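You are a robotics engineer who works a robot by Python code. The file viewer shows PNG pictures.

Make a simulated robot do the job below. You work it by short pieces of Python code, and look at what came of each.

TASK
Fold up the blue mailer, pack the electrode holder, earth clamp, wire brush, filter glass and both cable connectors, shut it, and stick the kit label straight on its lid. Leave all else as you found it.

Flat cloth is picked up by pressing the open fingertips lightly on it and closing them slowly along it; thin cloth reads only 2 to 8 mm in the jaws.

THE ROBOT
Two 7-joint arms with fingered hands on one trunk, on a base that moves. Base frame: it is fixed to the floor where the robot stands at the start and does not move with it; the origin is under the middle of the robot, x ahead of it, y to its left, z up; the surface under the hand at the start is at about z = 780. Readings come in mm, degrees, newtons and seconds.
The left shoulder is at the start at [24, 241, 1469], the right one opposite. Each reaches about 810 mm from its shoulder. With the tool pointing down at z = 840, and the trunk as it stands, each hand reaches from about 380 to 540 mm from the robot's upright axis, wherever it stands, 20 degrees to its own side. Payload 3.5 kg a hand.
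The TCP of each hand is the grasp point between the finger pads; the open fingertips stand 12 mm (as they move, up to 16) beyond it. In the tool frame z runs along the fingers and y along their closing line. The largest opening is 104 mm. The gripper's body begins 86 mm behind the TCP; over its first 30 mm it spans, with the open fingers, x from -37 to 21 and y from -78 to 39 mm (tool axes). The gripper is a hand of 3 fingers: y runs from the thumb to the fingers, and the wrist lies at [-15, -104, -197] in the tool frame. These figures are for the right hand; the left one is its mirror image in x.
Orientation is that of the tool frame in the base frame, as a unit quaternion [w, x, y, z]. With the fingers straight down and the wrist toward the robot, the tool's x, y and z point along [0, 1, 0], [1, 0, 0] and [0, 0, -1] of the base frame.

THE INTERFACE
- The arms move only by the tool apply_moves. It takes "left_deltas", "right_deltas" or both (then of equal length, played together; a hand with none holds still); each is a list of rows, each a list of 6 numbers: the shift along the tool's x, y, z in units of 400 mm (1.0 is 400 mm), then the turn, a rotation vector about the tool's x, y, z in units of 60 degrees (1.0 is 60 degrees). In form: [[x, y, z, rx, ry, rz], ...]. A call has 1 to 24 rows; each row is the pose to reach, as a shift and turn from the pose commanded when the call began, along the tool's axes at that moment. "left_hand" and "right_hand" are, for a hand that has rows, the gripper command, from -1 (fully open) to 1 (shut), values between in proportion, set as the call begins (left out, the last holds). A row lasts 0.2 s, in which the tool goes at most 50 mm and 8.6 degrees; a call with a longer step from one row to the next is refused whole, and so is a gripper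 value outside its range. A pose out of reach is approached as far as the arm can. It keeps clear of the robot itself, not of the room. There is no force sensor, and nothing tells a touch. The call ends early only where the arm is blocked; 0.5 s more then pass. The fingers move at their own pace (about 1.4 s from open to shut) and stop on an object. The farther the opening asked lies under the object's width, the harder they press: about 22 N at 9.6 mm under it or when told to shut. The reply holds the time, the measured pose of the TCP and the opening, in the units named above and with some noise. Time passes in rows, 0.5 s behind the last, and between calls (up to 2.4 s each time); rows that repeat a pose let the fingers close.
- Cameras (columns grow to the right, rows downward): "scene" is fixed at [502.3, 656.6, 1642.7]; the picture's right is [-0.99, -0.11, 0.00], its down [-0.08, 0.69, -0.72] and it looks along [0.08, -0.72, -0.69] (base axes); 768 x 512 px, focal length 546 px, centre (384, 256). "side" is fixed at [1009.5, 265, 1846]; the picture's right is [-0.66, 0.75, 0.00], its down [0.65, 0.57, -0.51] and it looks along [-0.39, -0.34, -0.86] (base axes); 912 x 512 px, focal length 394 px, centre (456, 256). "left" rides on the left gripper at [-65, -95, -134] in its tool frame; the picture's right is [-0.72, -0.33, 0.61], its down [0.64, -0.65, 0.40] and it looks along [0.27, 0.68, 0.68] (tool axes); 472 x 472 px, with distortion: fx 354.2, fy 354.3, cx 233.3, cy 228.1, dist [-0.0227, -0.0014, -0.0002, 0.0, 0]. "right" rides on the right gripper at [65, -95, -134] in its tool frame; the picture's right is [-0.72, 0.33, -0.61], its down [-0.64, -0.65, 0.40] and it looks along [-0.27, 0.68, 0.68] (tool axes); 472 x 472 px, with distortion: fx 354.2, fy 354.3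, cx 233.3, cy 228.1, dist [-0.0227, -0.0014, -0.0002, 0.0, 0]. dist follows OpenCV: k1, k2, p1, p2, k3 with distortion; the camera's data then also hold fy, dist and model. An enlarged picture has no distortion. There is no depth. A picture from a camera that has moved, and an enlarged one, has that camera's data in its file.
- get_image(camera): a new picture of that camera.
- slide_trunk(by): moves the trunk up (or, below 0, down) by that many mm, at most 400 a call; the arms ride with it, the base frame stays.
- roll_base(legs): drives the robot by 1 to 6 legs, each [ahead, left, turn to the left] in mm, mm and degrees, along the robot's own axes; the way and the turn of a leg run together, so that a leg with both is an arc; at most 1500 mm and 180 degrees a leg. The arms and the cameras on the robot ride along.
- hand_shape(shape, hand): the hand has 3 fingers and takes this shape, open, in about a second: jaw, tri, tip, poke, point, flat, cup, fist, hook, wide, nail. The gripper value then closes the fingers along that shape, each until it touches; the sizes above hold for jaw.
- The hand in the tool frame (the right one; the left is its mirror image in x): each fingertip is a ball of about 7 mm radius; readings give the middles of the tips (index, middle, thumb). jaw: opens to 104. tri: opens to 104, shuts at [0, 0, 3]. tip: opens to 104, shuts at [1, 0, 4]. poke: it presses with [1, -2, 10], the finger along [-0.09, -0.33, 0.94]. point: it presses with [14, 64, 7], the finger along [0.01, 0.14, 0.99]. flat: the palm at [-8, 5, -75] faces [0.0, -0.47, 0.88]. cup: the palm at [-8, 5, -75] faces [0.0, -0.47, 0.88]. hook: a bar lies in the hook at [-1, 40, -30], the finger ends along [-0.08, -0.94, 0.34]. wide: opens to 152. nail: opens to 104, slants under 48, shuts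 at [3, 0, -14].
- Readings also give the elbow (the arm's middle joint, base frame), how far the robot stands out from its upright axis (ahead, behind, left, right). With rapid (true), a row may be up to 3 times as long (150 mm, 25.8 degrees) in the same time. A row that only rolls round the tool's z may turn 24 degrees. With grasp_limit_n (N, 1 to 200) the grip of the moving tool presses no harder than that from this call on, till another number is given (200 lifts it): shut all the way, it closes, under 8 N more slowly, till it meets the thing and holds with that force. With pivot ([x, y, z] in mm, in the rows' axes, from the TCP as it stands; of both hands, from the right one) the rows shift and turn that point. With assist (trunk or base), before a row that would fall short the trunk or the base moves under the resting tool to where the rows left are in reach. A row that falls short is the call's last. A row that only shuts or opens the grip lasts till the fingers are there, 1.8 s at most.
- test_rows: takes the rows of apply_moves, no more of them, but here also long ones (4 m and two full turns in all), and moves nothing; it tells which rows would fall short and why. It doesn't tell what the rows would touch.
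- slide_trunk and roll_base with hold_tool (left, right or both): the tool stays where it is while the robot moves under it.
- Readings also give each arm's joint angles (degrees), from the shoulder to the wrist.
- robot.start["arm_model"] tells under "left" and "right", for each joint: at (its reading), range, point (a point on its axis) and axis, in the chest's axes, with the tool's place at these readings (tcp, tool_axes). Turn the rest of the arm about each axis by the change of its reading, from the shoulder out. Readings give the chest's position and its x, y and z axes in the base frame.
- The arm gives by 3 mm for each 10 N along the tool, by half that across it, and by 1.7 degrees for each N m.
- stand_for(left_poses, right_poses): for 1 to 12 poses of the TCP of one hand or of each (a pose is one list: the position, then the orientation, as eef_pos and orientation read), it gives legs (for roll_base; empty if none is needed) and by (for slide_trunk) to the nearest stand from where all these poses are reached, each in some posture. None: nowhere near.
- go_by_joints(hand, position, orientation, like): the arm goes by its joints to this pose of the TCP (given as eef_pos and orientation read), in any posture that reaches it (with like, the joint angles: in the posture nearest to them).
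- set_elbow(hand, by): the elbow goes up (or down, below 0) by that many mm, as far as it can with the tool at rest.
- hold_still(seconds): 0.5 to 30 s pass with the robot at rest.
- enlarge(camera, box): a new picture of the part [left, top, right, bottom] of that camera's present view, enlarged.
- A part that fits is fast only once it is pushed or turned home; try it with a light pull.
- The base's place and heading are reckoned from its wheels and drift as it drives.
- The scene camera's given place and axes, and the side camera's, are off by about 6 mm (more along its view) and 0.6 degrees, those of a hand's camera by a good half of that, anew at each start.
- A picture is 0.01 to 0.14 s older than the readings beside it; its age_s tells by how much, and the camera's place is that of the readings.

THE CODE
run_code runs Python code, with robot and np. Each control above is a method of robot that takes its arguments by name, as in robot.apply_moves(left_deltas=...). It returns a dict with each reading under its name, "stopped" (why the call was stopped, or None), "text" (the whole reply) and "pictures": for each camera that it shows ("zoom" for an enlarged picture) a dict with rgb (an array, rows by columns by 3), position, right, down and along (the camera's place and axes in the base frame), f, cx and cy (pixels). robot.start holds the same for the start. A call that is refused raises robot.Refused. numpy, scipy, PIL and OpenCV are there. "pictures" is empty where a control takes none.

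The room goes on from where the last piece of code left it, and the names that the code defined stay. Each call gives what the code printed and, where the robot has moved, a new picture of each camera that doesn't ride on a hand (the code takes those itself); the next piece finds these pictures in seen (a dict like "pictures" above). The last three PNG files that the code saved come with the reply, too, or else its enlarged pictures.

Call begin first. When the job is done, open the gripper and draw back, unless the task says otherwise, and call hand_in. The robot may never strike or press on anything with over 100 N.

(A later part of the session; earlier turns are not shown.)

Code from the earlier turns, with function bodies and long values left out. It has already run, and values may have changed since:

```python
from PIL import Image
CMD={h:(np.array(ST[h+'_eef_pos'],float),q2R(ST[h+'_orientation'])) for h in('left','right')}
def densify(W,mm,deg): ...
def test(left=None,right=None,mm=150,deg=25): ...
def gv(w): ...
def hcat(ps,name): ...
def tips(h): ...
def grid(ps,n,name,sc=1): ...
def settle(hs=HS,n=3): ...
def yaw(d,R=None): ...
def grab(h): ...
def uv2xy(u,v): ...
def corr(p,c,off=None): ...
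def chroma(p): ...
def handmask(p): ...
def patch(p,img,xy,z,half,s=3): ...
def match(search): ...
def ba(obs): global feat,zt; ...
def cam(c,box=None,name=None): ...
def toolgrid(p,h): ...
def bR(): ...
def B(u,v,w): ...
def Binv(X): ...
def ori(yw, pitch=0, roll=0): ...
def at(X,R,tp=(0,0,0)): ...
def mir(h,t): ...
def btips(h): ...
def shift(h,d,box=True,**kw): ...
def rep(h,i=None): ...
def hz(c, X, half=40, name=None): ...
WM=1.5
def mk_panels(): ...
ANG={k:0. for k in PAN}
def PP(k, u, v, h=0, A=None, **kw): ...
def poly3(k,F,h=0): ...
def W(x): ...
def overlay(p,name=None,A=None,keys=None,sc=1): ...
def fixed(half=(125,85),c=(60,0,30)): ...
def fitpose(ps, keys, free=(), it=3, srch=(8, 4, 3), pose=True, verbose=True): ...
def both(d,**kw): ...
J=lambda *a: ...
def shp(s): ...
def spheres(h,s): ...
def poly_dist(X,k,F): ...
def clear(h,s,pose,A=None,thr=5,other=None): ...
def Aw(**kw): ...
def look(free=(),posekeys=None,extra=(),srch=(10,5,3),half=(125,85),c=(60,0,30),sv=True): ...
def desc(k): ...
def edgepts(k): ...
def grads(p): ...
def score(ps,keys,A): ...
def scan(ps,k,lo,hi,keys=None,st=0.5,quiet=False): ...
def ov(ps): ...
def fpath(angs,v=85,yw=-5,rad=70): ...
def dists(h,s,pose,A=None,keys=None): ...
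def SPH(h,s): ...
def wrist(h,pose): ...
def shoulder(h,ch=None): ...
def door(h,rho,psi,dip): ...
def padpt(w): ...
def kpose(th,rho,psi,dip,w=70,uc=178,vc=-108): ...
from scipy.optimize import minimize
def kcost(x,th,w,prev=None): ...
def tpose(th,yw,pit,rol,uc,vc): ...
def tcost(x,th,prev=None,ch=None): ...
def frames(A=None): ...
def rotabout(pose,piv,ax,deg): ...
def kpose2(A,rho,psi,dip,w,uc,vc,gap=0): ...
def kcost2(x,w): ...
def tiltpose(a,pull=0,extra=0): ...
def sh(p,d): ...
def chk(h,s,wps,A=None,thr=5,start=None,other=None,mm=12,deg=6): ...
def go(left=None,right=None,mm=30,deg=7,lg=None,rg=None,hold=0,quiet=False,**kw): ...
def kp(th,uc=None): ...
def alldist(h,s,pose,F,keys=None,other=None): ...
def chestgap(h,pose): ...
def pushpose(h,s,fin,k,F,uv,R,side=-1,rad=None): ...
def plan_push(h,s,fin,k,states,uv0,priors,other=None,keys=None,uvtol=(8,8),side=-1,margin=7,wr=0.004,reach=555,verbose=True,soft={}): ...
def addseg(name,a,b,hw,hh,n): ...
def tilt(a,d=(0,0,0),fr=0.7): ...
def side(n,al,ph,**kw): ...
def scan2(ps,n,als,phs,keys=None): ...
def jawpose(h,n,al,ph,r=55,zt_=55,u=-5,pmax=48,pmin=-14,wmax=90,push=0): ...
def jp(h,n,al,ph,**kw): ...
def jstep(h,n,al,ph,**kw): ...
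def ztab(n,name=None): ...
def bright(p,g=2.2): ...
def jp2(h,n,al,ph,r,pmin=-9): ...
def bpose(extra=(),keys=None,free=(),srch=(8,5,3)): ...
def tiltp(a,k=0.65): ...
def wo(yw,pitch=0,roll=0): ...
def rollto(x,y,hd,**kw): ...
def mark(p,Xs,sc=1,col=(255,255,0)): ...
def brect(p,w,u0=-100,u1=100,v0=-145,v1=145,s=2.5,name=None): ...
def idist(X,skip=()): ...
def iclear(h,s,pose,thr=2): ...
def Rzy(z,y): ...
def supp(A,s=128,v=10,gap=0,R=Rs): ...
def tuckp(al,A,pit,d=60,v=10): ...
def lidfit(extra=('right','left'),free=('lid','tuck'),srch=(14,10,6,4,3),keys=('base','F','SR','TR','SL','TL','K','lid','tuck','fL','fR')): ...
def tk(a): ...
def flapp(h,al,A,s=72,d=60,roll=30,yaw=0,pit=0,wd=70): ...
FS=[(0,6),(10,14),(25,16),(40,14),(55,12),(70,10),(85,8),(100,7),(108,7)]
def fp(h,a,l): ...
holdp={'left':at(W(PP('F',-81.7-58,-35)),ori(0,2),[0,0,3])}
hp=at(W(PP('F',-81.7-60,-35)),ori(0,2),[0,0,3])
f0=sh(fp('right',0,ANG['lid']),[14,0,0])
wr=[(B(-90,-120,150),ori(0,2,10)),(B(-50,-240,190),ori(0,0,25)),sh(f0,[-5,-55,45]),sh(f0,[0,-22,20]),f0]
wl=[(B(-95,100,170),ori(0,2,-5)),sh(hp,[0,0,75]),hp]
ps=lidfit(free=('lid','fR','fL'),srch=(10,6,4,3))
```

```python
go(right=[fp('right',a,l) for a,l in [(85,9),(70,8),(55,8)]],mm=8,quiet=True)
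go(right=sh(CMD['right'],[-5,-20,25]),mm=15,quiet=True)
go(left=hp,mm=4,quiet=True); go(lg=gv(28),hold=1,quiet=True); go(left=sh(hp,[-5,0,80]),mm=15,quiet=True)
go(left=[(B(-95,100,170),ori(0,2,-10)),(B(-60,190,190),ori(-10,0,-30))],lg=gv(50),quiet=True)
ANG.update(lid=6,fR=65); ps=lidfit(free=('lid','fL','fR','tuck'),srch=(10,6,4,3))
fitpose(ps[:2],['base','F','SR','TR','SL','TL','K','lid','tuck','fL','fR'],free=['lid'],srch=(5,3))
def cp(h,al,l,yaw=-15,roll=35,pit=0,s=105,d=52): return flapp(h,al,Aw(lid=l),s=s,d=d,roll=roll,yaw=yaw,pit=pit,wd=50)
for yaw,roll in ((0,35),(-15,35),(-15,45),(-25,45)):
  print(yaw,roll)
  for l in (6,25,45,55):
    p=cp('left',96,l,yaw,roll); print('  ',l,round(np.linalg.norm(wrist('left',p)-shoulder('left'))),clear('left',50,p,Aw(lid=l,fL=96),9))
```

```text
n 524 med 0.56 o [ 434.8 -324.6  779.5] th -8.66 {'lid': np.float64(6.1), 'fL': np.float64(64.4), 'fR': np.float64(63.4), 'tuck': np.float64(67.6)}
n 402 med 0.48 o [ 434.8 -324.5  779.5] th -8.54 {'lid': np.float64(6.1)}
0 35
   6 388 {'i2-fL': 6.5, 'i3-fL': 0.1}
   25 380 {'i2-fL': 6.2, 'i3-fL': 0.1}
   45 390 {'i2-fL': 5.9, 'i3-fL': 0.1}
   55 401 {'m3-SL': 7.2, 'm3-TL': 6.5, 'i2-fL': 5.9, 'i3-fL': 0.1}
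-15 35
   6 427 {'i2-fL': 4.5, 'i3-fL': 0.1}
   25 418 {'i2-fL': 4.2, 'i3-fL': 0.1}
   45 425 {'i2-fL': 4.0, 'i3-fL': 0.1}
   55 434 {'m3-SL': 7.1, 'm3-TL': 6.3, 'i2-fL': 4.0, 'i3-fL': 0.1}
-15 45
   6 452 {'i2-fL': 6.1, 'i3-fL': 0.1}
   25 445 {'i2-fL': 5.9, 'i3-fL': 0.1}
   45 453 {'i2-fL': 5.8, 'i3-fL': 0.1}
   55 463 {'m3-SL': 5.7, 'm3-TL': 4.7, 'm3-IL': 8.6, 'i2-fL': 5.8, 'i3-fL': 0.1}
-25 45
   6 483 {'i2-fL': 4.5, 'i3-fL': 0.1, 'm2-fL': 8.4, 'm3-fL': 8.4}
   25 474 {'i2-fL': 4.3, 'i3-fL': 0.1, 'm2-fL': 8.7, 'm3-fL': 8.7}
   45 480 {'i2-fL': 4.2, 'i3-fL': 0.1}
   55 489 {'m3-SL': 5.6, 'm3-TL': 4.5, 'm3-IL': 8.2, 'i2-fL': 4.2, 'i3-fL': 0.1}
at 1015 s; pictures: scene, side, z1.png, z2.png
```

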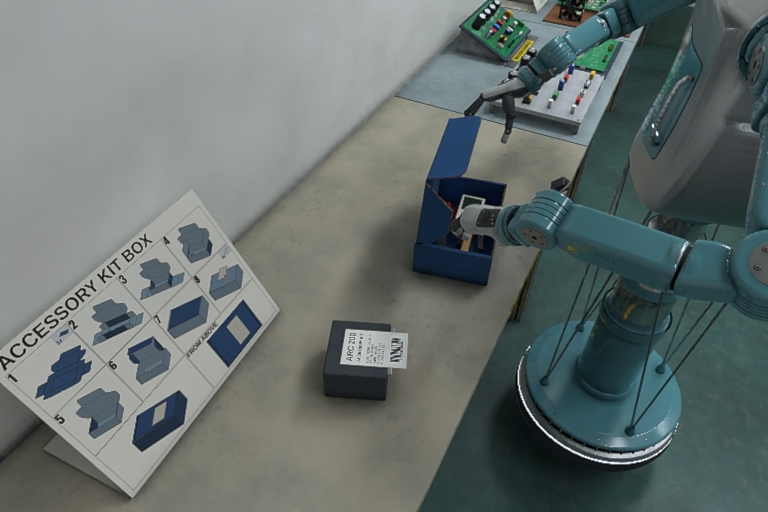

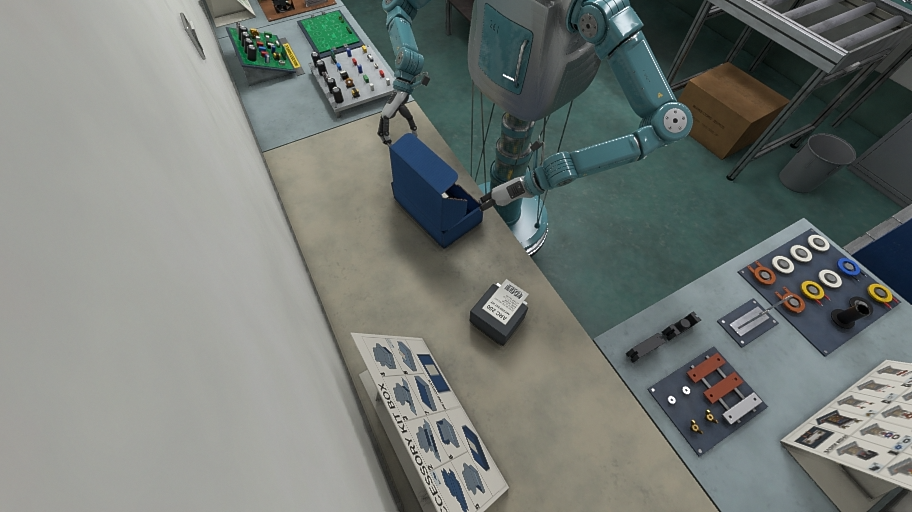

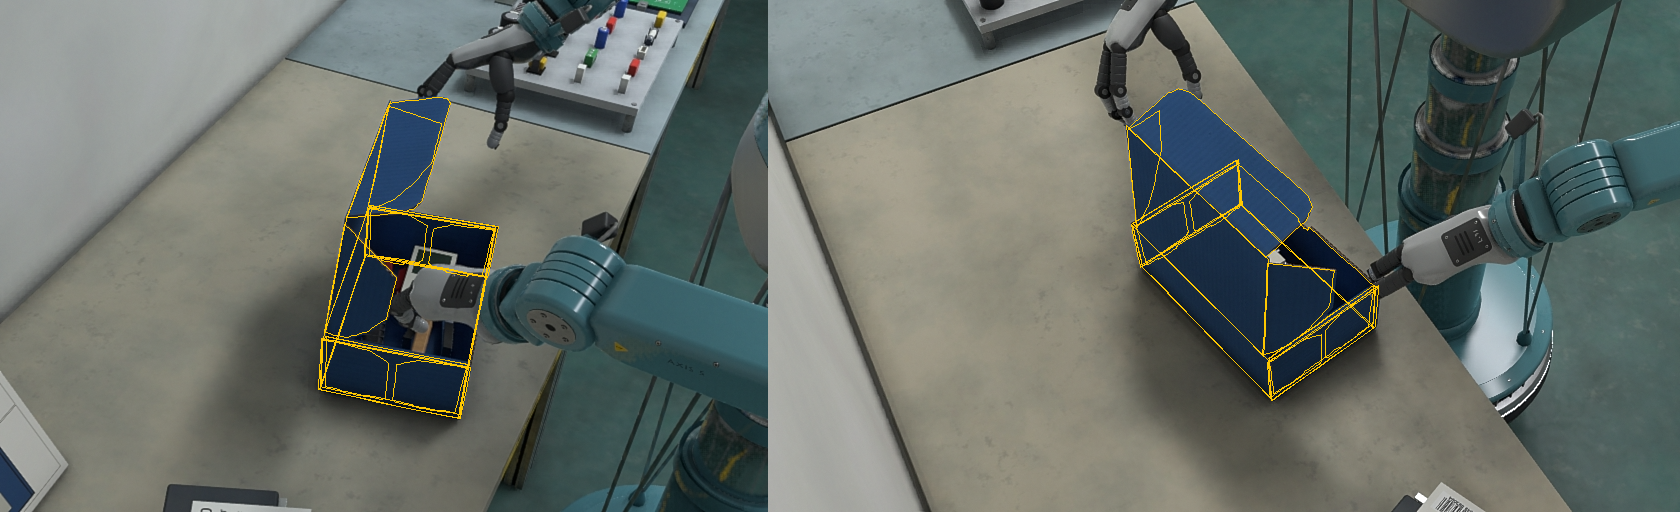

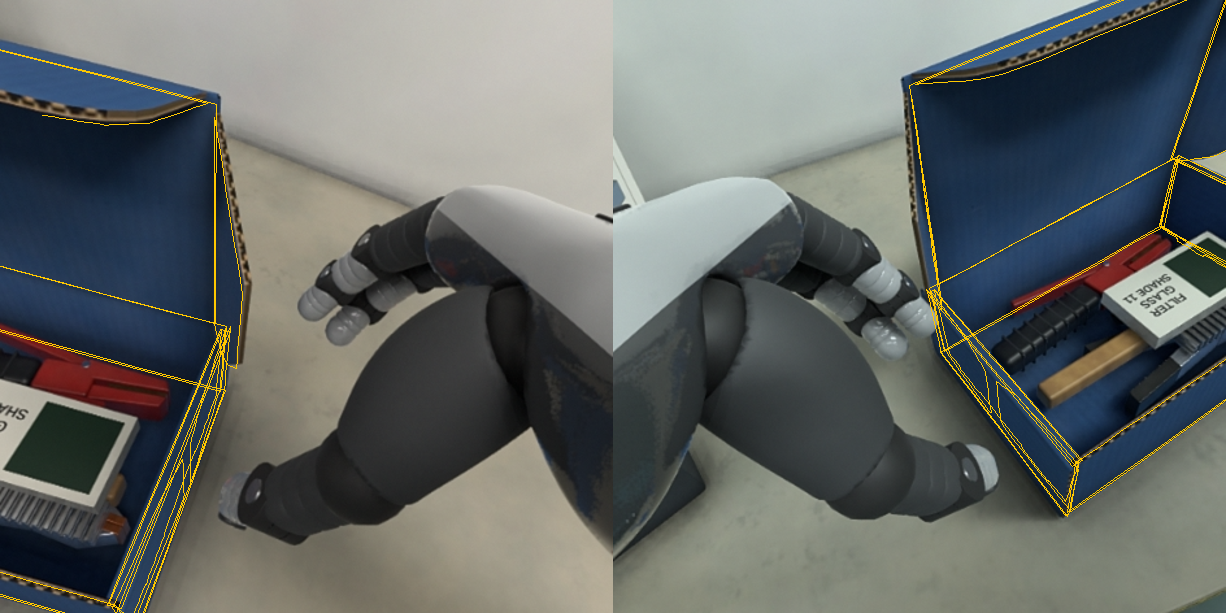

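```python
def cq(h,al,l): return cp(h,al,l,-8,38)
H2=('left','right'); sgn={'left':1,'right':-1}
W0={h:[sh(cq(h,52,6),[0,sgn[h]*25,10]),cq(h,52,6)] for h in H2}
for h in H2: chk(h,50,W0[h],thr=8)
test(left=W0['left']+[cq('left',96,l) for l in (7,30,55)],right=W0['right']+[cq('right',96,l) for l in (7,30,55)])
go(left=W0['left'],right=W0['right'],lg=gv(50),rg=gv(50),mm=15,quiet=True)
go(**{h:[cq(h,a,7) for a in (66,80,90,97)] for h in H2},mm=5,quiet=True); rep('left'); rep('right')
p1=[cam(h) for h in H2]; o1=[overlay(p,A=Aw(lid=7,fL=96,fR=96)) for p in p1]
go(**{h:[cq(h,97,l) for l in (13,19,25)] for h in H2},mm=5,quiet=True); rep('left'); rep('right')
ANG.update(lid=24,fL=95,fR=95); ps=lidfit(free=('lid',),srch=(10,6,4,3),keys=('base','F','SR','TR','SL','TL','K','lid','tuck'))
hcat(o1,'z3.png')
```

```text
n 9 reach 448 {}
n 6 reach 421 {}
every row is in reach
left fingertips at the last pose, as now bent (base frame): [[421.0, -196.0, 887.0], [425.0, -183.0, 877.0], [360.0, -173.0, 884.0]]
right fingertips at the last pose, as now bent (base frame): [[393.0, -443.0, 887.0], [393.0, -456.0, 877.0], [308.0, -447.0, 885.0]]
left err [ 0.5 -0.   0.9] tips [ 18.4 124.4 188.4] [ 20.3 136.7 177.7] [-44.8 137.8 185.1] w 49.9
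right err [ 0.4 -0.7  0.6] tips [  18.1 -124.6  187.5] [  20.5 -138.1  178.1] [ -44.9 -138.5  184.6] w 49.3
left err [ 1.  -0.   1.2] tips [ -8.6 124.4 164. ] [ -6.6 136.7 153.4] [-71.7 138.2 160.8] w 49.9
right err [-0.4 -0.   2.4] tips [  -9.4 -124.3  165.4] [  -7.8 -137.6  155.3] [ -73.2 -138.   161.8] w 50.0
n 385 med 0.64 o [ 434.7 -324.3  779.5] th -8.74 {'lid': np.float64(25.4)}
at 1021 s; pictures: scene, side, z1.png, z2.png, z3.png
```

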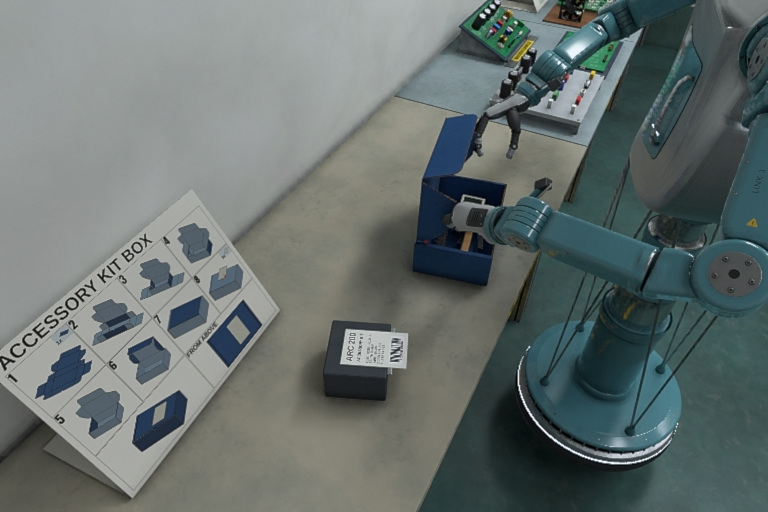

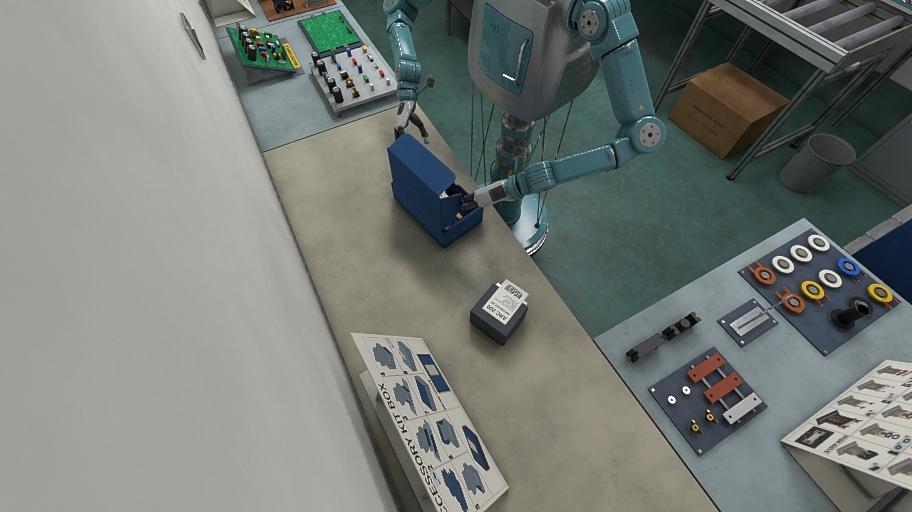

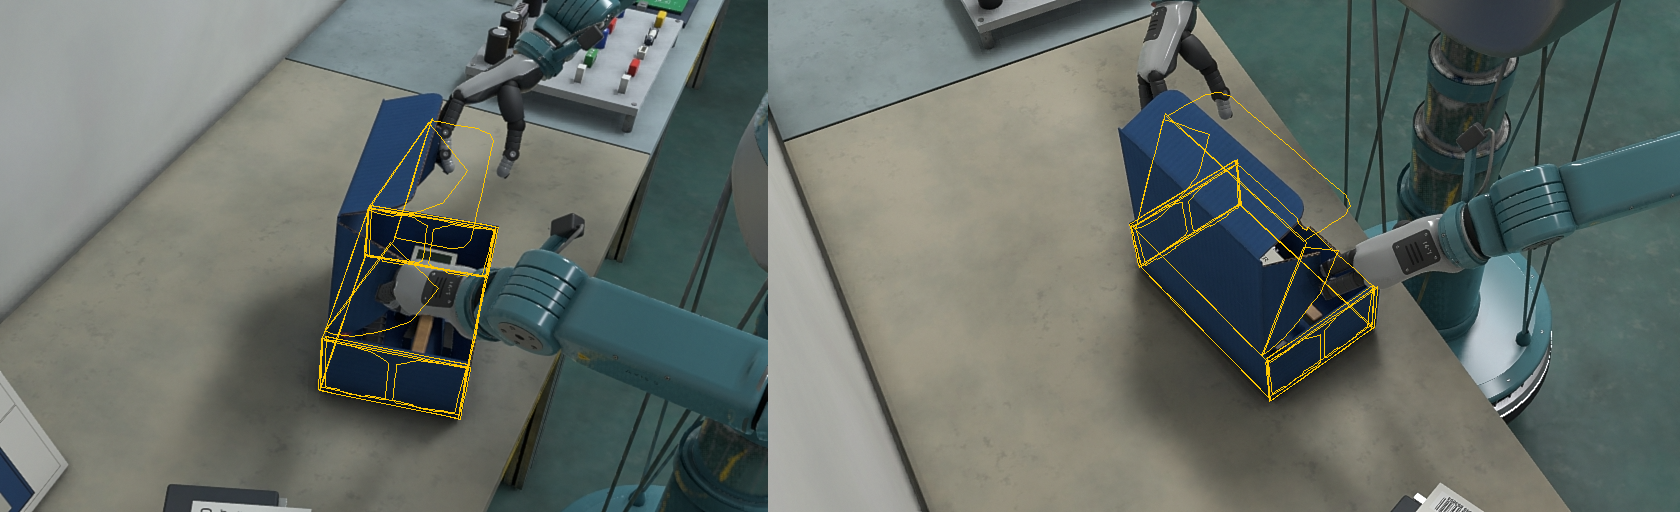

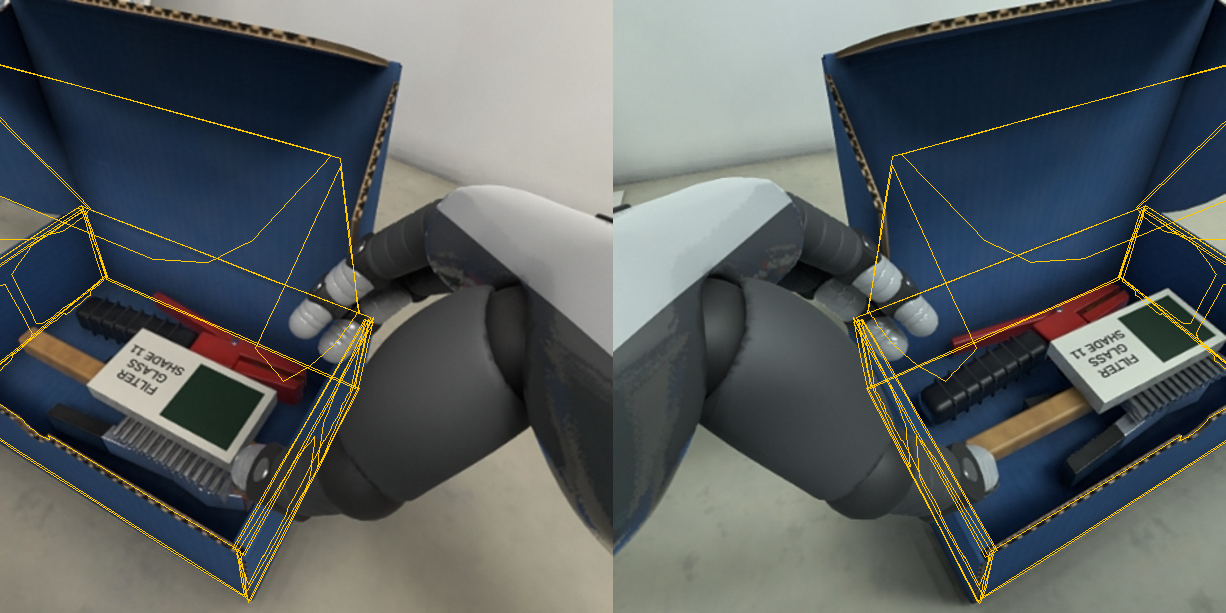

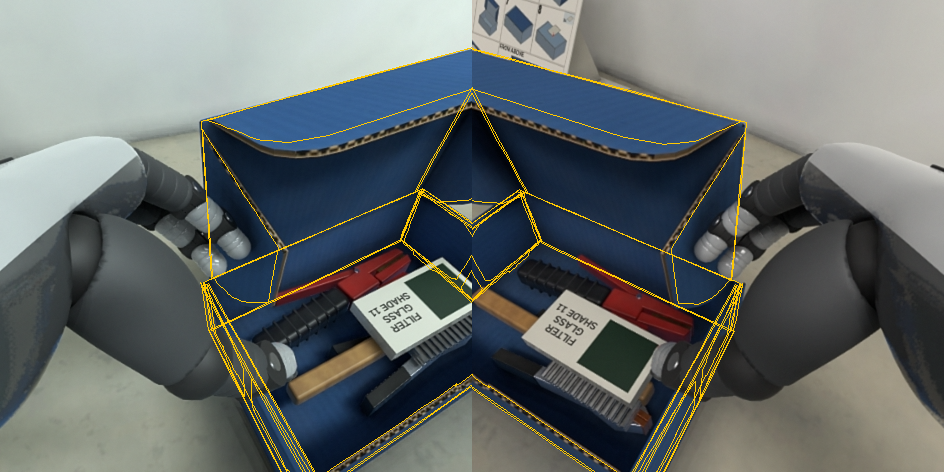

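```python
go(**{h:[sh(CMD[h],[-2,sgn[h]*20,0]),sh(CMD[h],[-5,sgn[h]*70,10])] for h in H2},mm=6,quiet=True)
ANG.update(lid=4,fL=65,fR=65); ps=lidfit(free=('lid','fL','fR','tuck'),srch=(12,8,5,3))
fitpose(ps[:2],['base','F','SR','TR','SL','TL','K','lid','tuck','fL','fR'],free=['lid'],srch=(5,3))
z=hz('left',B(75,124,84),45); z2=hz('right',B(75,-124,84),45)
hcat([Image.fromarray(bright(z,1.8)),Image.fromarray(bright(z2,1.8))],'z3.png')
```

```text
n 635 med 0.71 o [ 434.2 -324.2  779.5] th -8.53 {'lid': np.float64(2.8), 'fL': np.float64(70.7), 'fR': np.float64(77.9), 'tuck': np.float64(67.6)}
n 388 med 0.56 o [ 434.7 -324.6  779.5] th -8.39 {'lid': np.float64(3.0)}
at 1024 s; pictures: scene, side, z1.png, z2.png, z3.png
```

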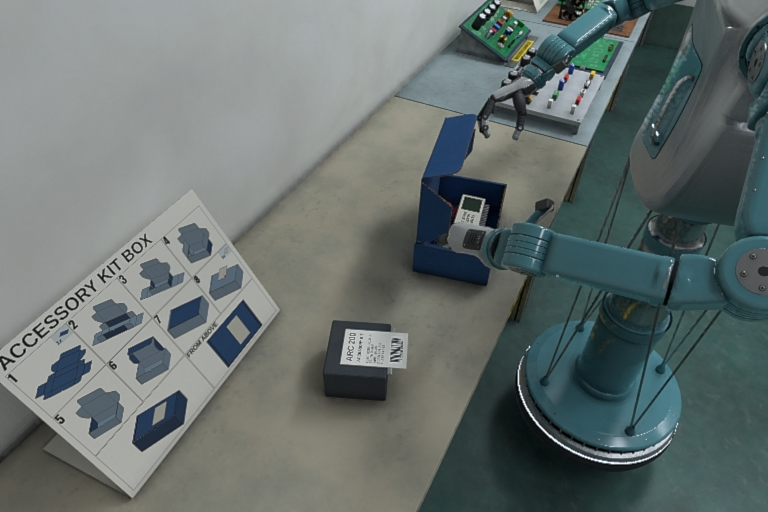

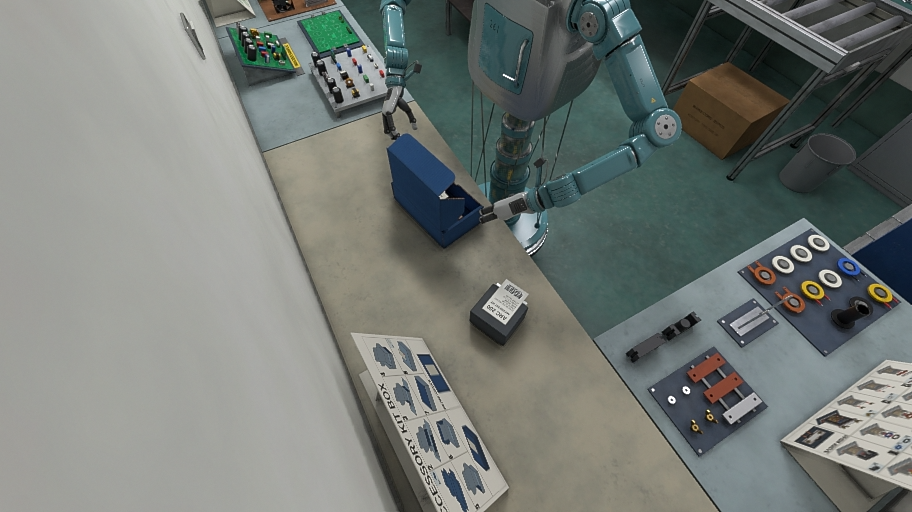

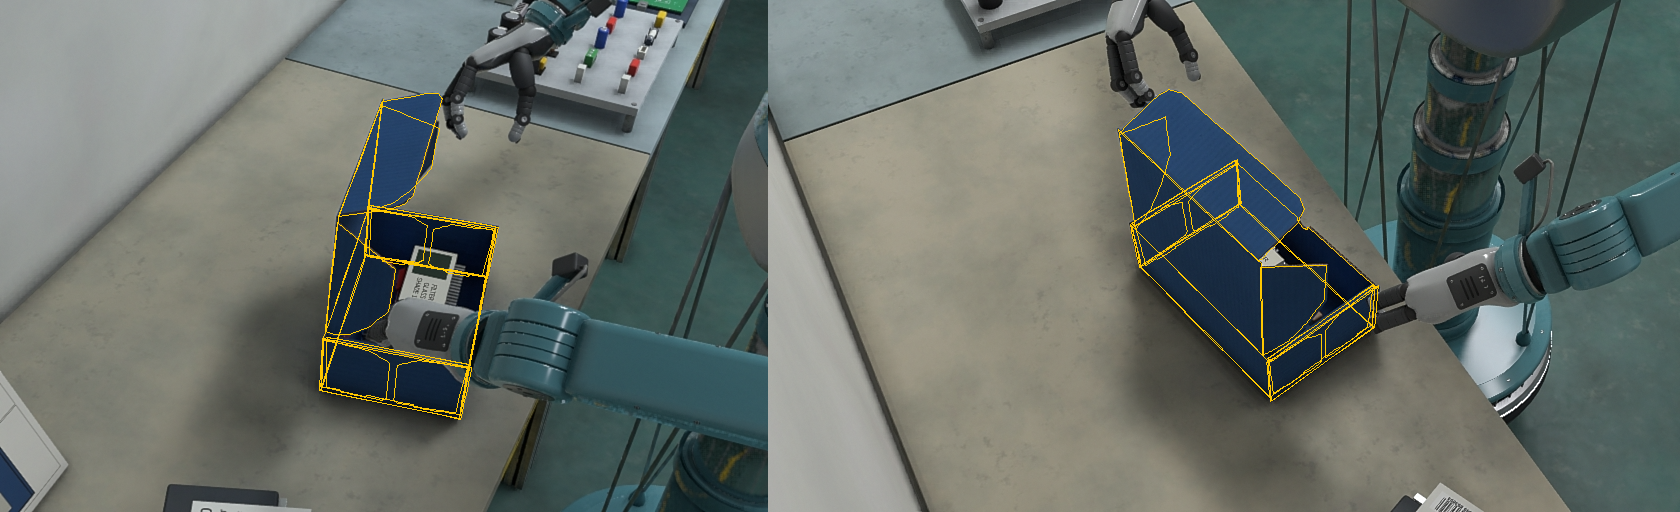

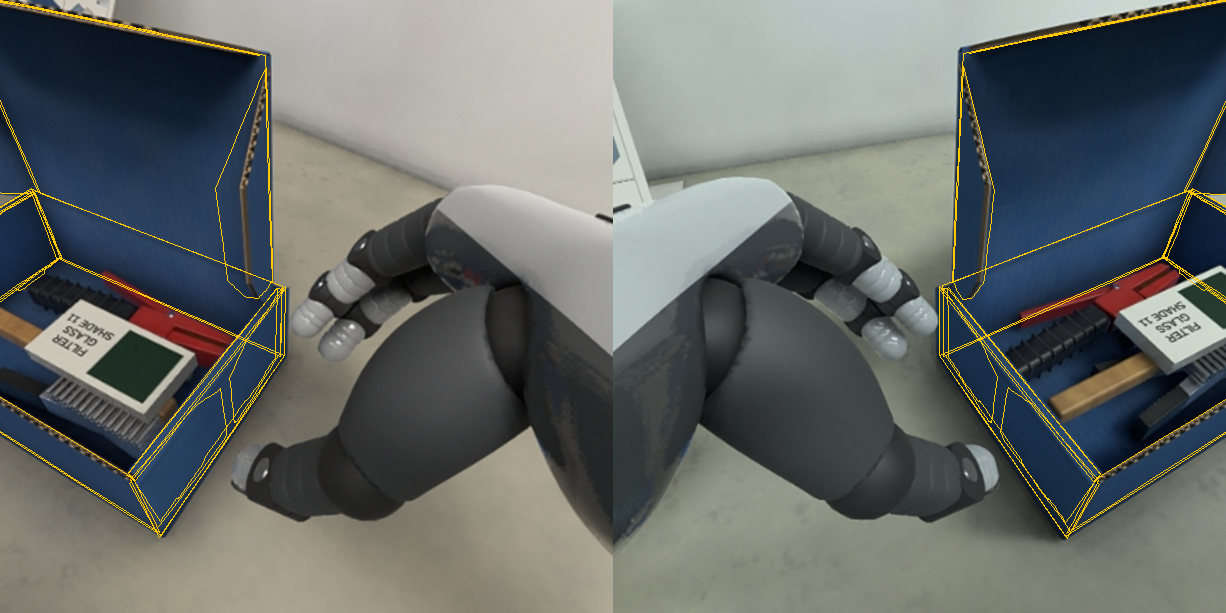

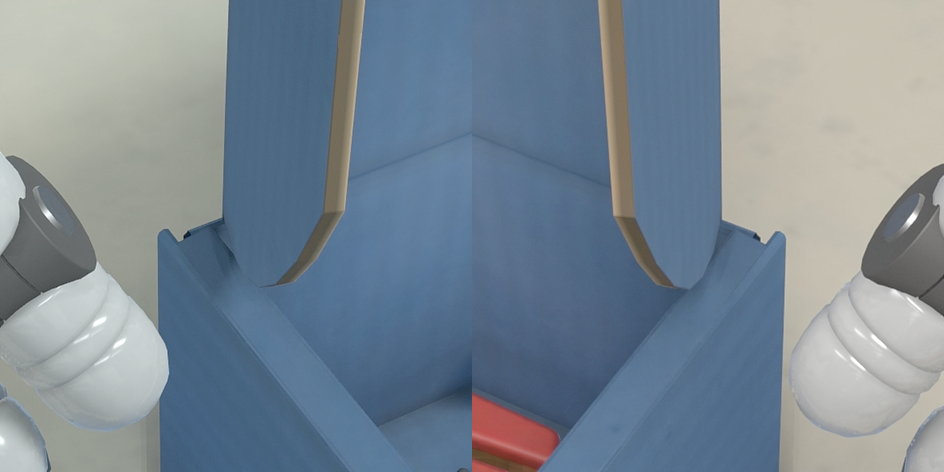

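```python
ANG.update(fL=68,fR=68)
Ac=Aw(lid=10,fL=96,fR=96); Fc=frames(Ac)
def lidloc(X,k,F=Fc): return (X-F[k][1])@F[k][0]
WD=62
nS,CS,rS=spheres('left',WD)
def cpose(x): return (B(*x[:3]),ori(x[3],x[4],x[5]))
def ccost(x,verbose=False):
    p=cpose(x); X=Binv(p[0]+CS@p[1].T); c=0
    D={k:poly_dist(X,k,Fc)-rS for k in ('lid','fL','tuck','TL','SL','K')}
    it=np.where(nS=='t3')[0][-1]; ii=np.where(nS=='i3')[0][-1]; im=np.where(nS=='m3')[0][-1]
    lt=lidloc(X[it],'fL'); li=lidloc(X[ii],'lid'); lm=lidloc(X[im],'lid')
    c+=(lt[2]-(WM-1.5-rS[it]))**2+(li[2]-(WM-1.5-rS[ii]))**2+0.05*(lm[2]-(WM-1.5-rS[im]))**2
    c+=0.01*(lt[0]-163.7-103)**2+0.03*(lt[1]-122-52)**2+0.01*(li[0]-163.7-135)**2+0.1*max(max(li[1],lm[1]-8)-100,0)**2
    for k,d in D.items():
        m=np.full(len(d),9.)
        if k=='fL': m[nS=='t3']=0; m[nS=='t2']=3
        if k=='lid': m[np.isin(nS,['i3','m3'])]=0; m[np.isin(nS,['i2','m2'])]=3; m[np.isin(nS,['i1','m1'])]=6
        c+=(np.maximum(m-d,0)**2).max()
    c+=0.002*max(np.linalg.norm(wrist('left',p)-shoulder('left'))-480,0)**2
    if verbose: print('thumb s,d',(lt[:2]-[163.7,122]).round(0),'index s,v',(li[:2]-[163.7,0]).round(0),'mid',(lm-[163.7,0,0]).round(0),'reach',round(np.linalg.norm(wrist('left',p)-shoulder('left'))),clear('left',WD,p,Ac,9))
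    return c
best=None
for x0 in ([45,112,198,-25,20,-30],[45,112,198,-30,30,-45]):
    s=minimize(ccost,x0,method='Nelder-Mead',options=dict(maxfev=1200,xatol=0.2,fatol=0.02,initial_simplex=np.array(x0)+np.vstack([np.zeros(6),np.diag([6,6,6,10,10,10])])))
    print(s.x.round(1),round(s.fun,2)); ccost(s.x,True)
    if best is None or s.fun<best.fun: best=s
xc=best.x
```

```text
[ 43.2 110.6 199.3 -41.4  23.4 -34.2] 4.28
thumb s,d [110.  55.] index s,v [129.  88.] mid [118.  98. -15.] reach 488 {'i1-lid': 8.2, 'i2-lid': 5.1, 'i3-lid': -0.1, 'm3-lid': 7.7, 'i1-tuck': 8.9, 't3-fL': 0.1}
[ 43.1 110.9 199.2 -41.3  23.6 -34.7] 4.29
thumb s,d [111.  56.] index s,v [129.  89.] mid [118.  99. -15.] reach 488 {'i1-lid': 8.2, 'i2-lid': 5.2, 'i3-lid': -0.0, 'm3-lid': 7.6, 'i1-tuck': 8.9, 't3-fL': 0.1}
at 1024 s; pictures: none, as the robot has not moved
```

```python
def corner(h,l,out=0,back=0):
    sg=sgn[h]; x=xc
    P=np.array([x[0],sg*(x[1]+out),x[2]]); R=bR().T@ori(sg*x[3],x[4],sg*x[5])
    F0=frames(Ac)['lid']; F1=frames(Aw(lid=l))['lid']; Rr=F1[0]@F0[0].T
    P=Rr@(P-F0[1])+F1[1]-F1[0][:,2]*back
    return (W(P),bR()@Rr@R)
for l in (3,20,35,45,52):
    for h in H2:
        p=corner(h,l); print(l,h,Binv(wrist(h,p)).round(0),round(np.linalg.norm(wrist(h,p)-shoulder(h))),{k:v for k,v in clear(h,WD,p,Aw(lid=l,fL=96,fR=96),15).items() if k.split('-')[1] not in ('lid','fL','fR','tuck')})
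WA={h:[sh(corner(h,3,110,4),[-20,0,10]),corner(h,3,75,4),corner(h,3,38,4)] for h in H2}
for h in H2: chk(h,WD,WA[h],thr=8)
test(**{h:WA[h]+[corner(h,l) for l in (4,20,35,52)] for h in H2})
```

```text
3 left [  1. 294. 318.] 505 {}
3 right [   1. -294.  318.] 499 {}
20 left [-64. 294. 284.] 470 {}
20 right [ -64. -294.  284.] 462 {}
35 left [-111.  294.  239.] 465 {}
35 right [-111. -294.  239.] 454 {}
45 left [-135.  294.  203.] 475 {}
45 right [-135. -294.  203.] 464 {}
52 left [-148.  294.  175.] 488 {}
52 right [-148. -294.  175.] 477 {}
n 17 reach 535 {'i3-lid': (4.7, 16), 'i3-fL': (5.2, 16)}
n 17 reach 502 {'i3-lid': (4.7, 16), 'i3-fR': (5.2, 16)}
every row is in reach
left fingertips at the last pose, as now bent (base frame): [[435.0, -233.0, 947.0], [450.0, -224.0, 946.0], [418.0, -197.0, 895.0]]
right fingertips at the last pose, as now bent (base frame): [[408.0, -412.0, 946.0], [420.0, -424.0, 946.0], [382.0, -441.0, 895.0]]
at 1024 s; pictures: scene, side
```

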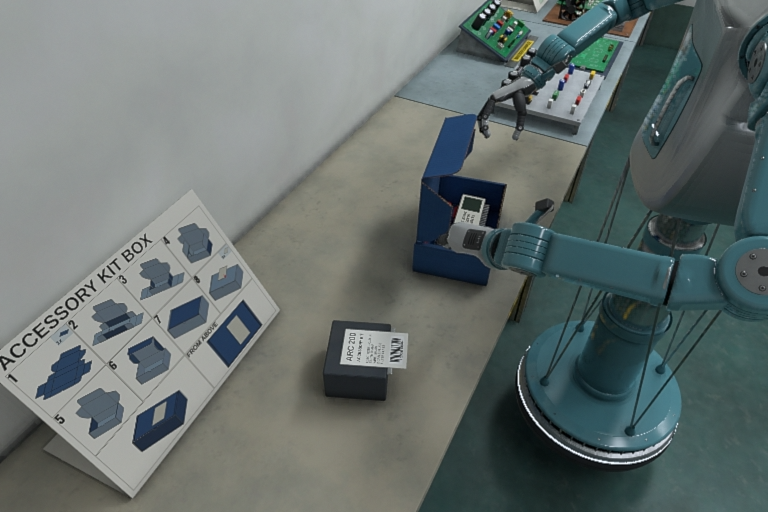

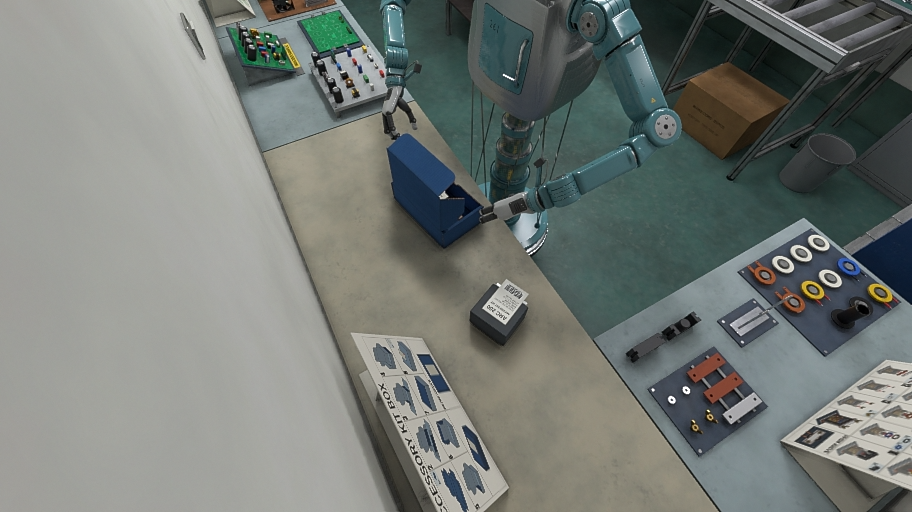

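```python
go(**{h:WA[h][:1] for h in H2},lg=gv(WD),rg=gv(WD),quiet=True)
go(**{h:WA[h][1:] for h in H2},mm=12,quiet=True); rep('left'); rep('right')
go(**{h:[corner(h,3,15,3),corner(h,4,-1,1)] for h in H2},mm=5,quiet=True); rep('left'); rep('right')
ANG.update(lid=4,fL=96,fR=96); ps=lidfit(free=('lid',),srch=(8,5,3),keys=('base','F','SR','TR','SL','TL','K','lid','tuck'))
```

```text
left err [-0.3  0.6  0.2] tips [ 91.4 126.8 213. ] [ 99.6 136.4 201.6] [ 26.9 165.  192.7] w 61.7
right err [0.6 1.4 1.2] tips [  91.7 -124.3  213.9] [  99.7 -134.4  203.5] [  27.8 -162.1  194.1] w 59.9
left err [ 1.   1.9 -0.1] tips [ 87.4  89.  212.9] [ 95.8  98.6 201.6] [ 23.5 128.  191.6] w 62.1
right err [ 2.5 -1.   1.6] tips [ 88.3 -87.6 214.4] [ 96.5 -97.7 204.1] [  24.6 -126.8  192.5] w 61.5
n 395 med 0.57 o [ 434.9 -324.2  779.5] th -8.63 {'lid': np.float64(3.7)}
at 1030 s; pictures: scene, side, z1.png, z2.png
```

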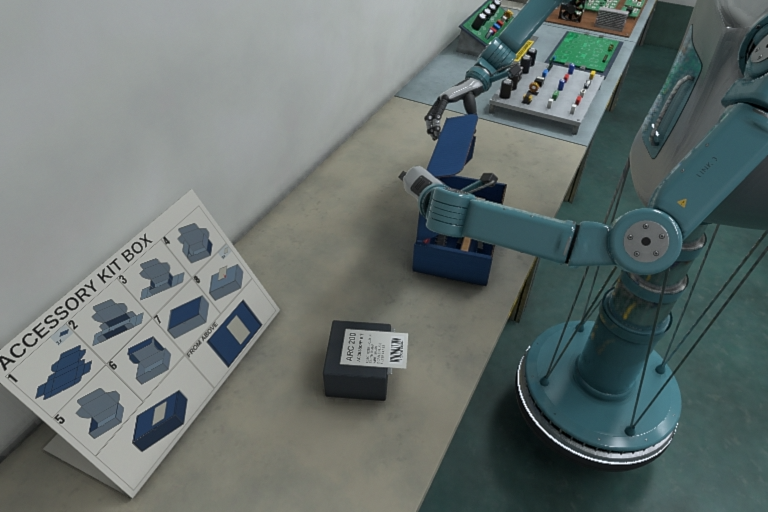

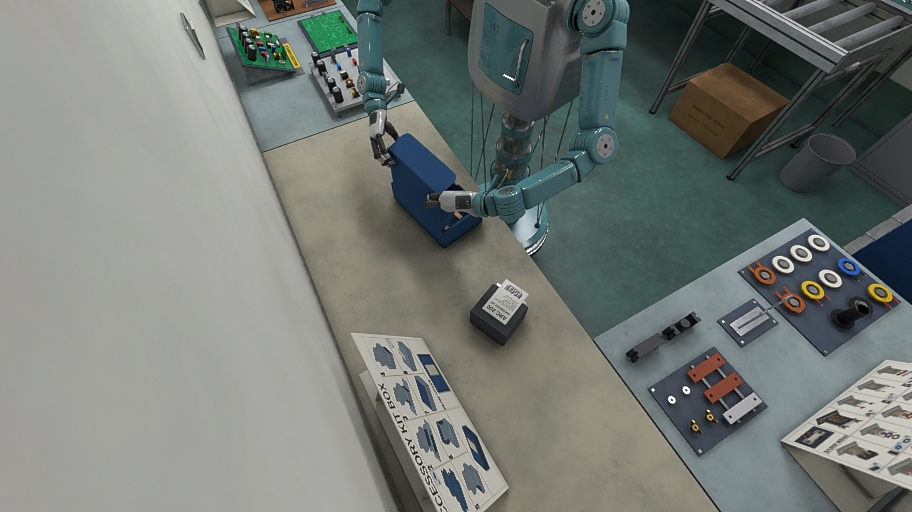

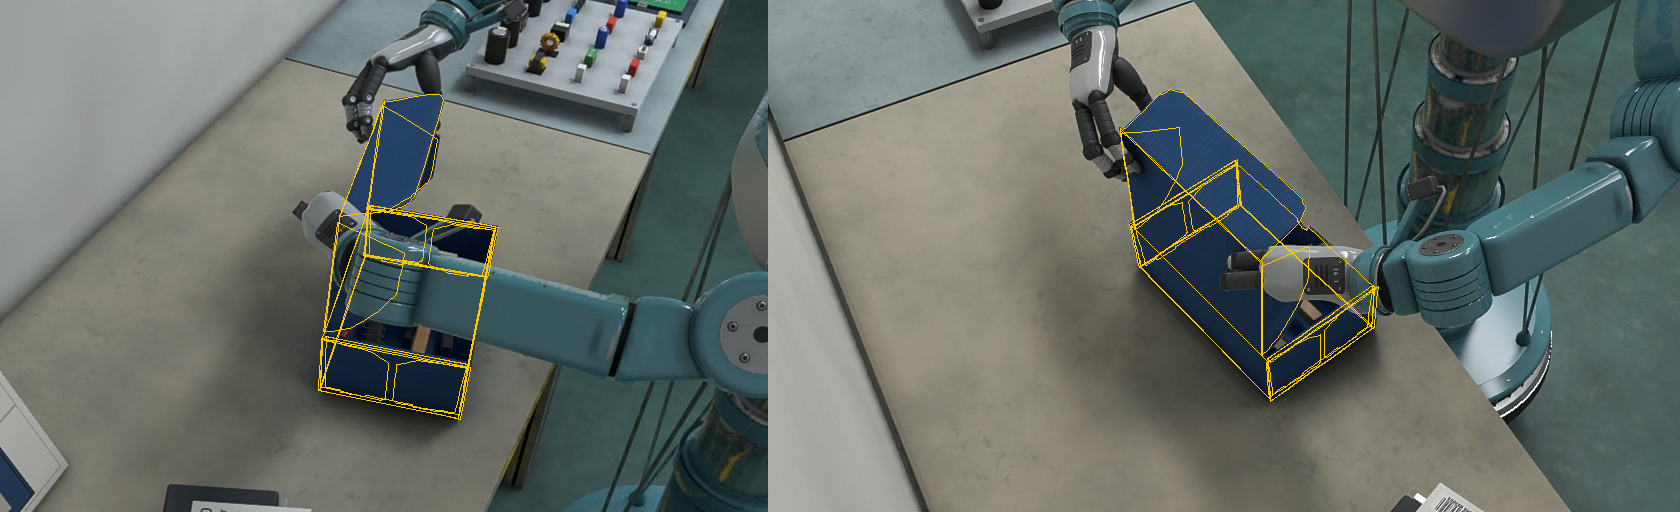

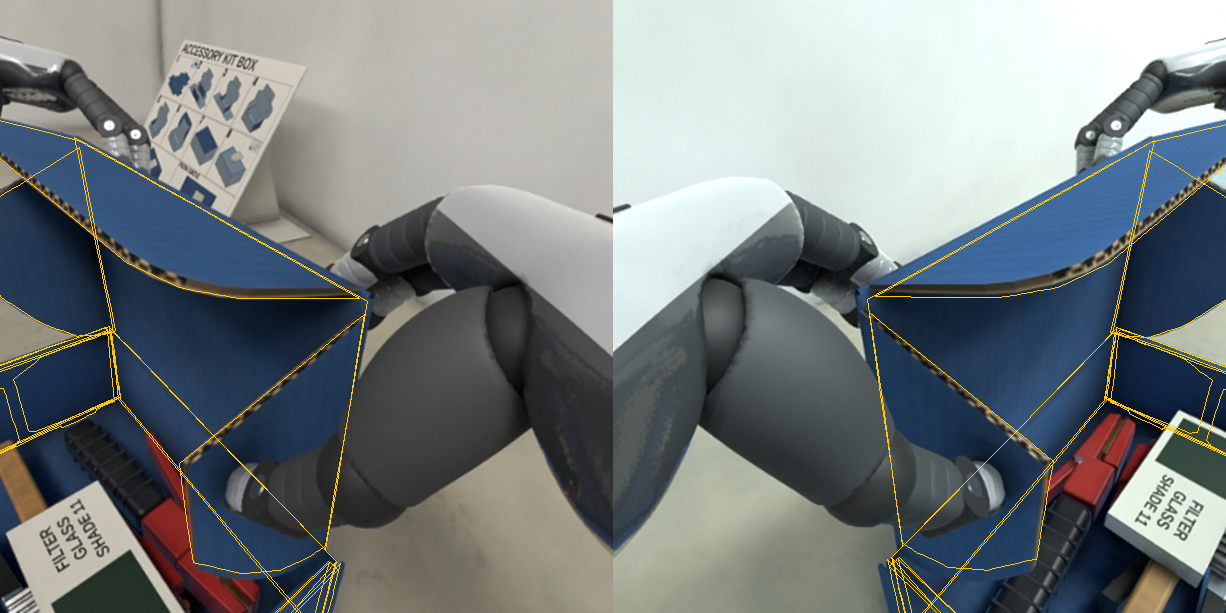

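```python
go(**{h:[corner(h,l,-3) for l in (5,10,16)] for h in H2},mm=4,deg=3,quiet=True); rep('left'); rep('right')
go(**{h:[corner(h,l,-3) for l in (22,28)] for h in H2},mm=4,deg=3,quiet=True); rep('left'); rep('right')
ANG.update(lid=26); ps=lidfit(free=('lid',),srch=(14,10,6,4,3),keys=('base','F','SR','TR','SL','TL','K','lid','tuck'))
```

```text
left err [0.7 2.1 1.4] tips [ 59.2  87.2 211.9] [ 69.8  96.9 202.7] [  1.1 123.8 176.9] w 65.7
right err [-0.3 -0.6 -0.7] tips [ 57.4 -85.9 208.7] [ 66.7 -96.9 200.2] [   2.3 -122.1  177.2] w 59.4
left err [2.7 1.5 0.5] tips [ 33.9  85.9 202.3] [ 45.4  97.8 196.3] [-11.8 122.6 158.6] w 60.0
right err [ 1.  -0.6  1.6] tips [ 34.6 -84.9 204. ] [ 44.  -96.9 196.4] [ -14.6 -121.9  159.6] w 60.3
n 315 med 0.64 o [ 434.4 -324.1  779.5] th -8.71 {'lid': np.float64(26.6)}
at 1034 s; pictures: scene, side, z1.png, z2.png
```

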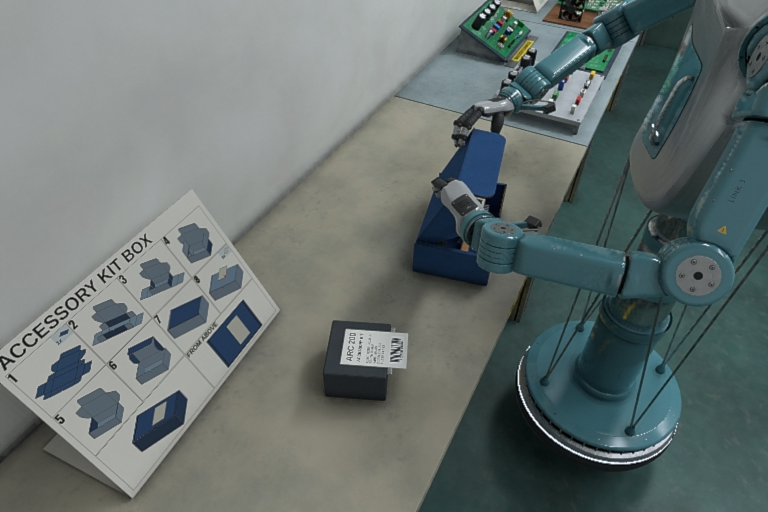

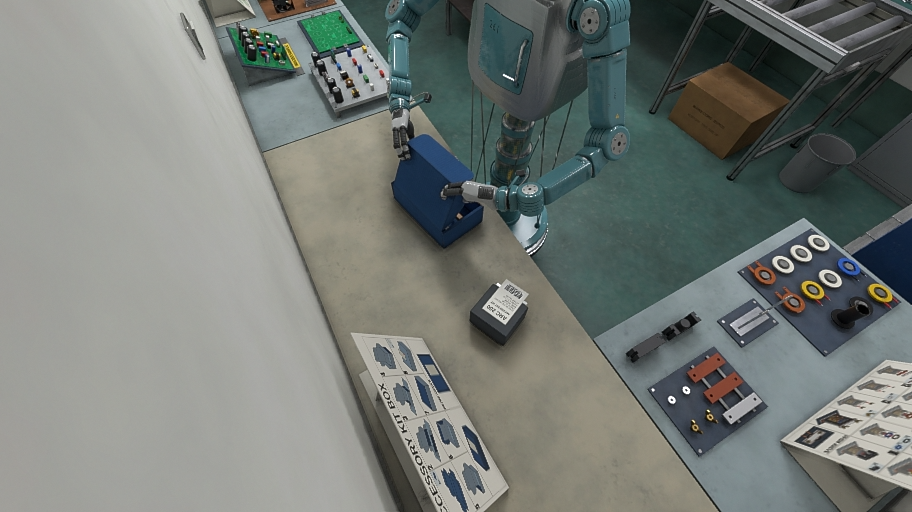

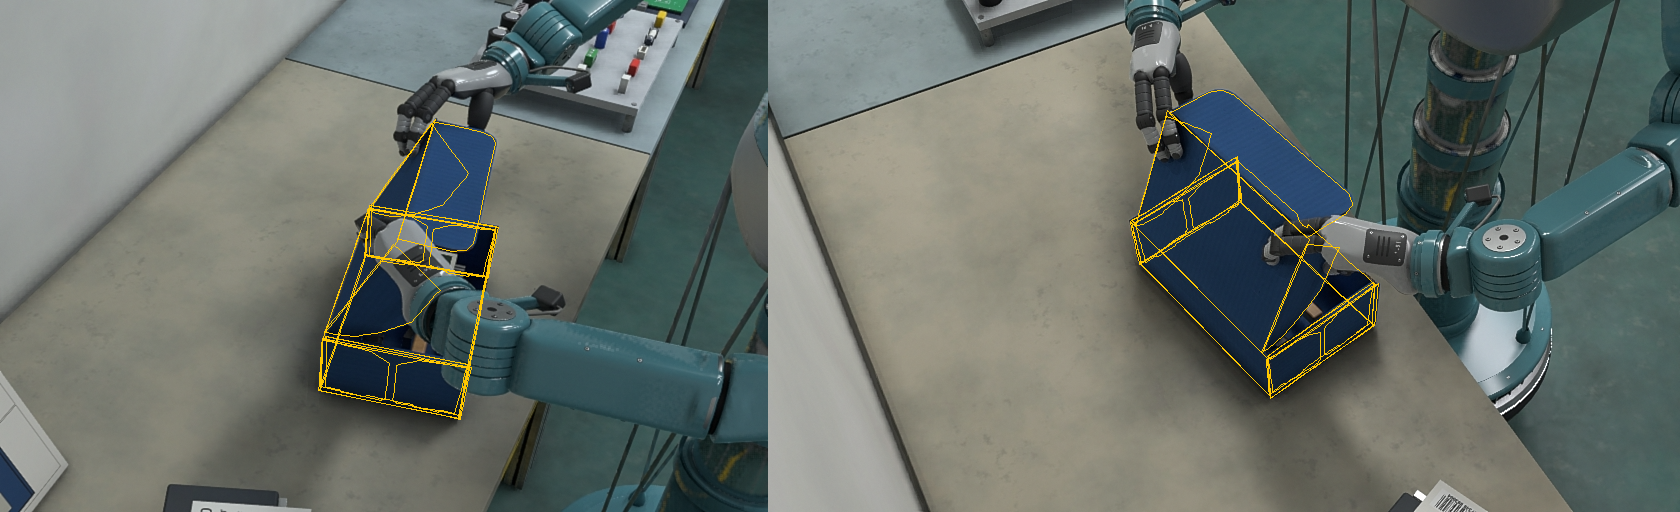

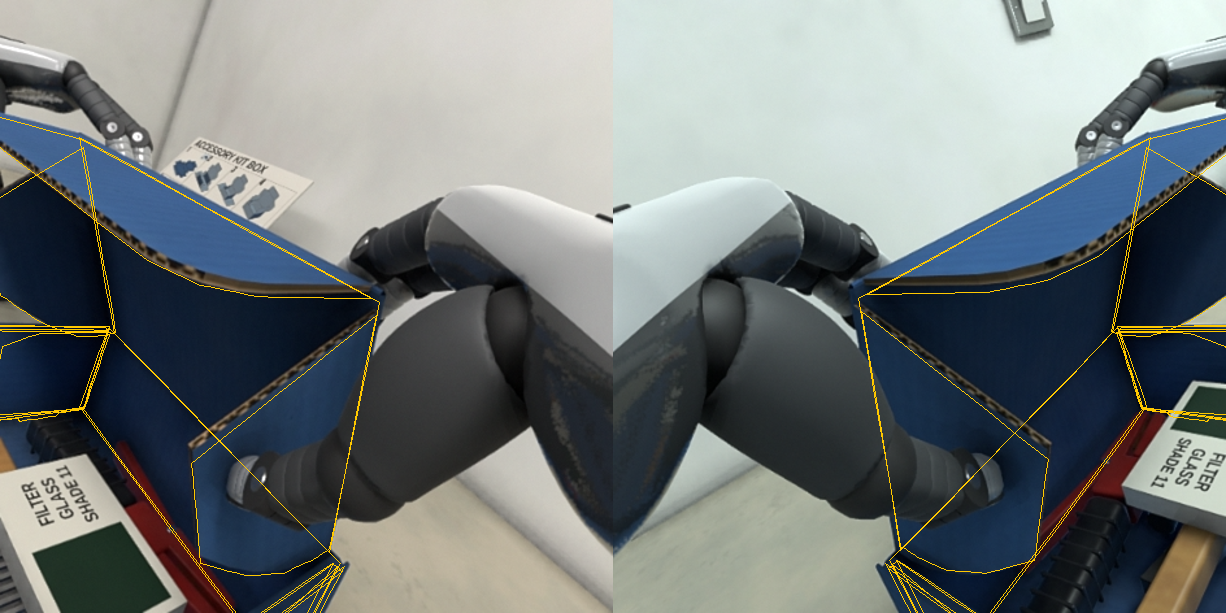

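```python
go(**{h:[corner(h,l,-1.5) for l in (34,41,48,54)] for h in H2},mm=5,deg=3.5,quiet=True); rep('left'); rep('right')
ANG.update(lid=52); ps=lidfit(free=('lid','tuck'),srch=(14,10,6,4,3),keys=('base','F','SR','TR','SL','TL','K','lid','tuck'))
```

```text
left err [1.1 0.5 1.6] tips [-14.4  86.5 168.7] [ -1.   98.7 166.6] [-37.2 124.4 108.5] w 60.7
right err [-0.   0.1  2.3] tips [-14.9 -85.4 170. ] [ -2.  -97.5 168.3] [ -38.1 -123.6  107.8] w 60.8
n 394 med 0.82 o [ 433.5 -324.3  779.5] th -8.91 {'lid': np.float64(52.6), 'tuck': np.float64(68.8)}
at 1037 s; pictures: scene, side, z1.png, z2.png
```

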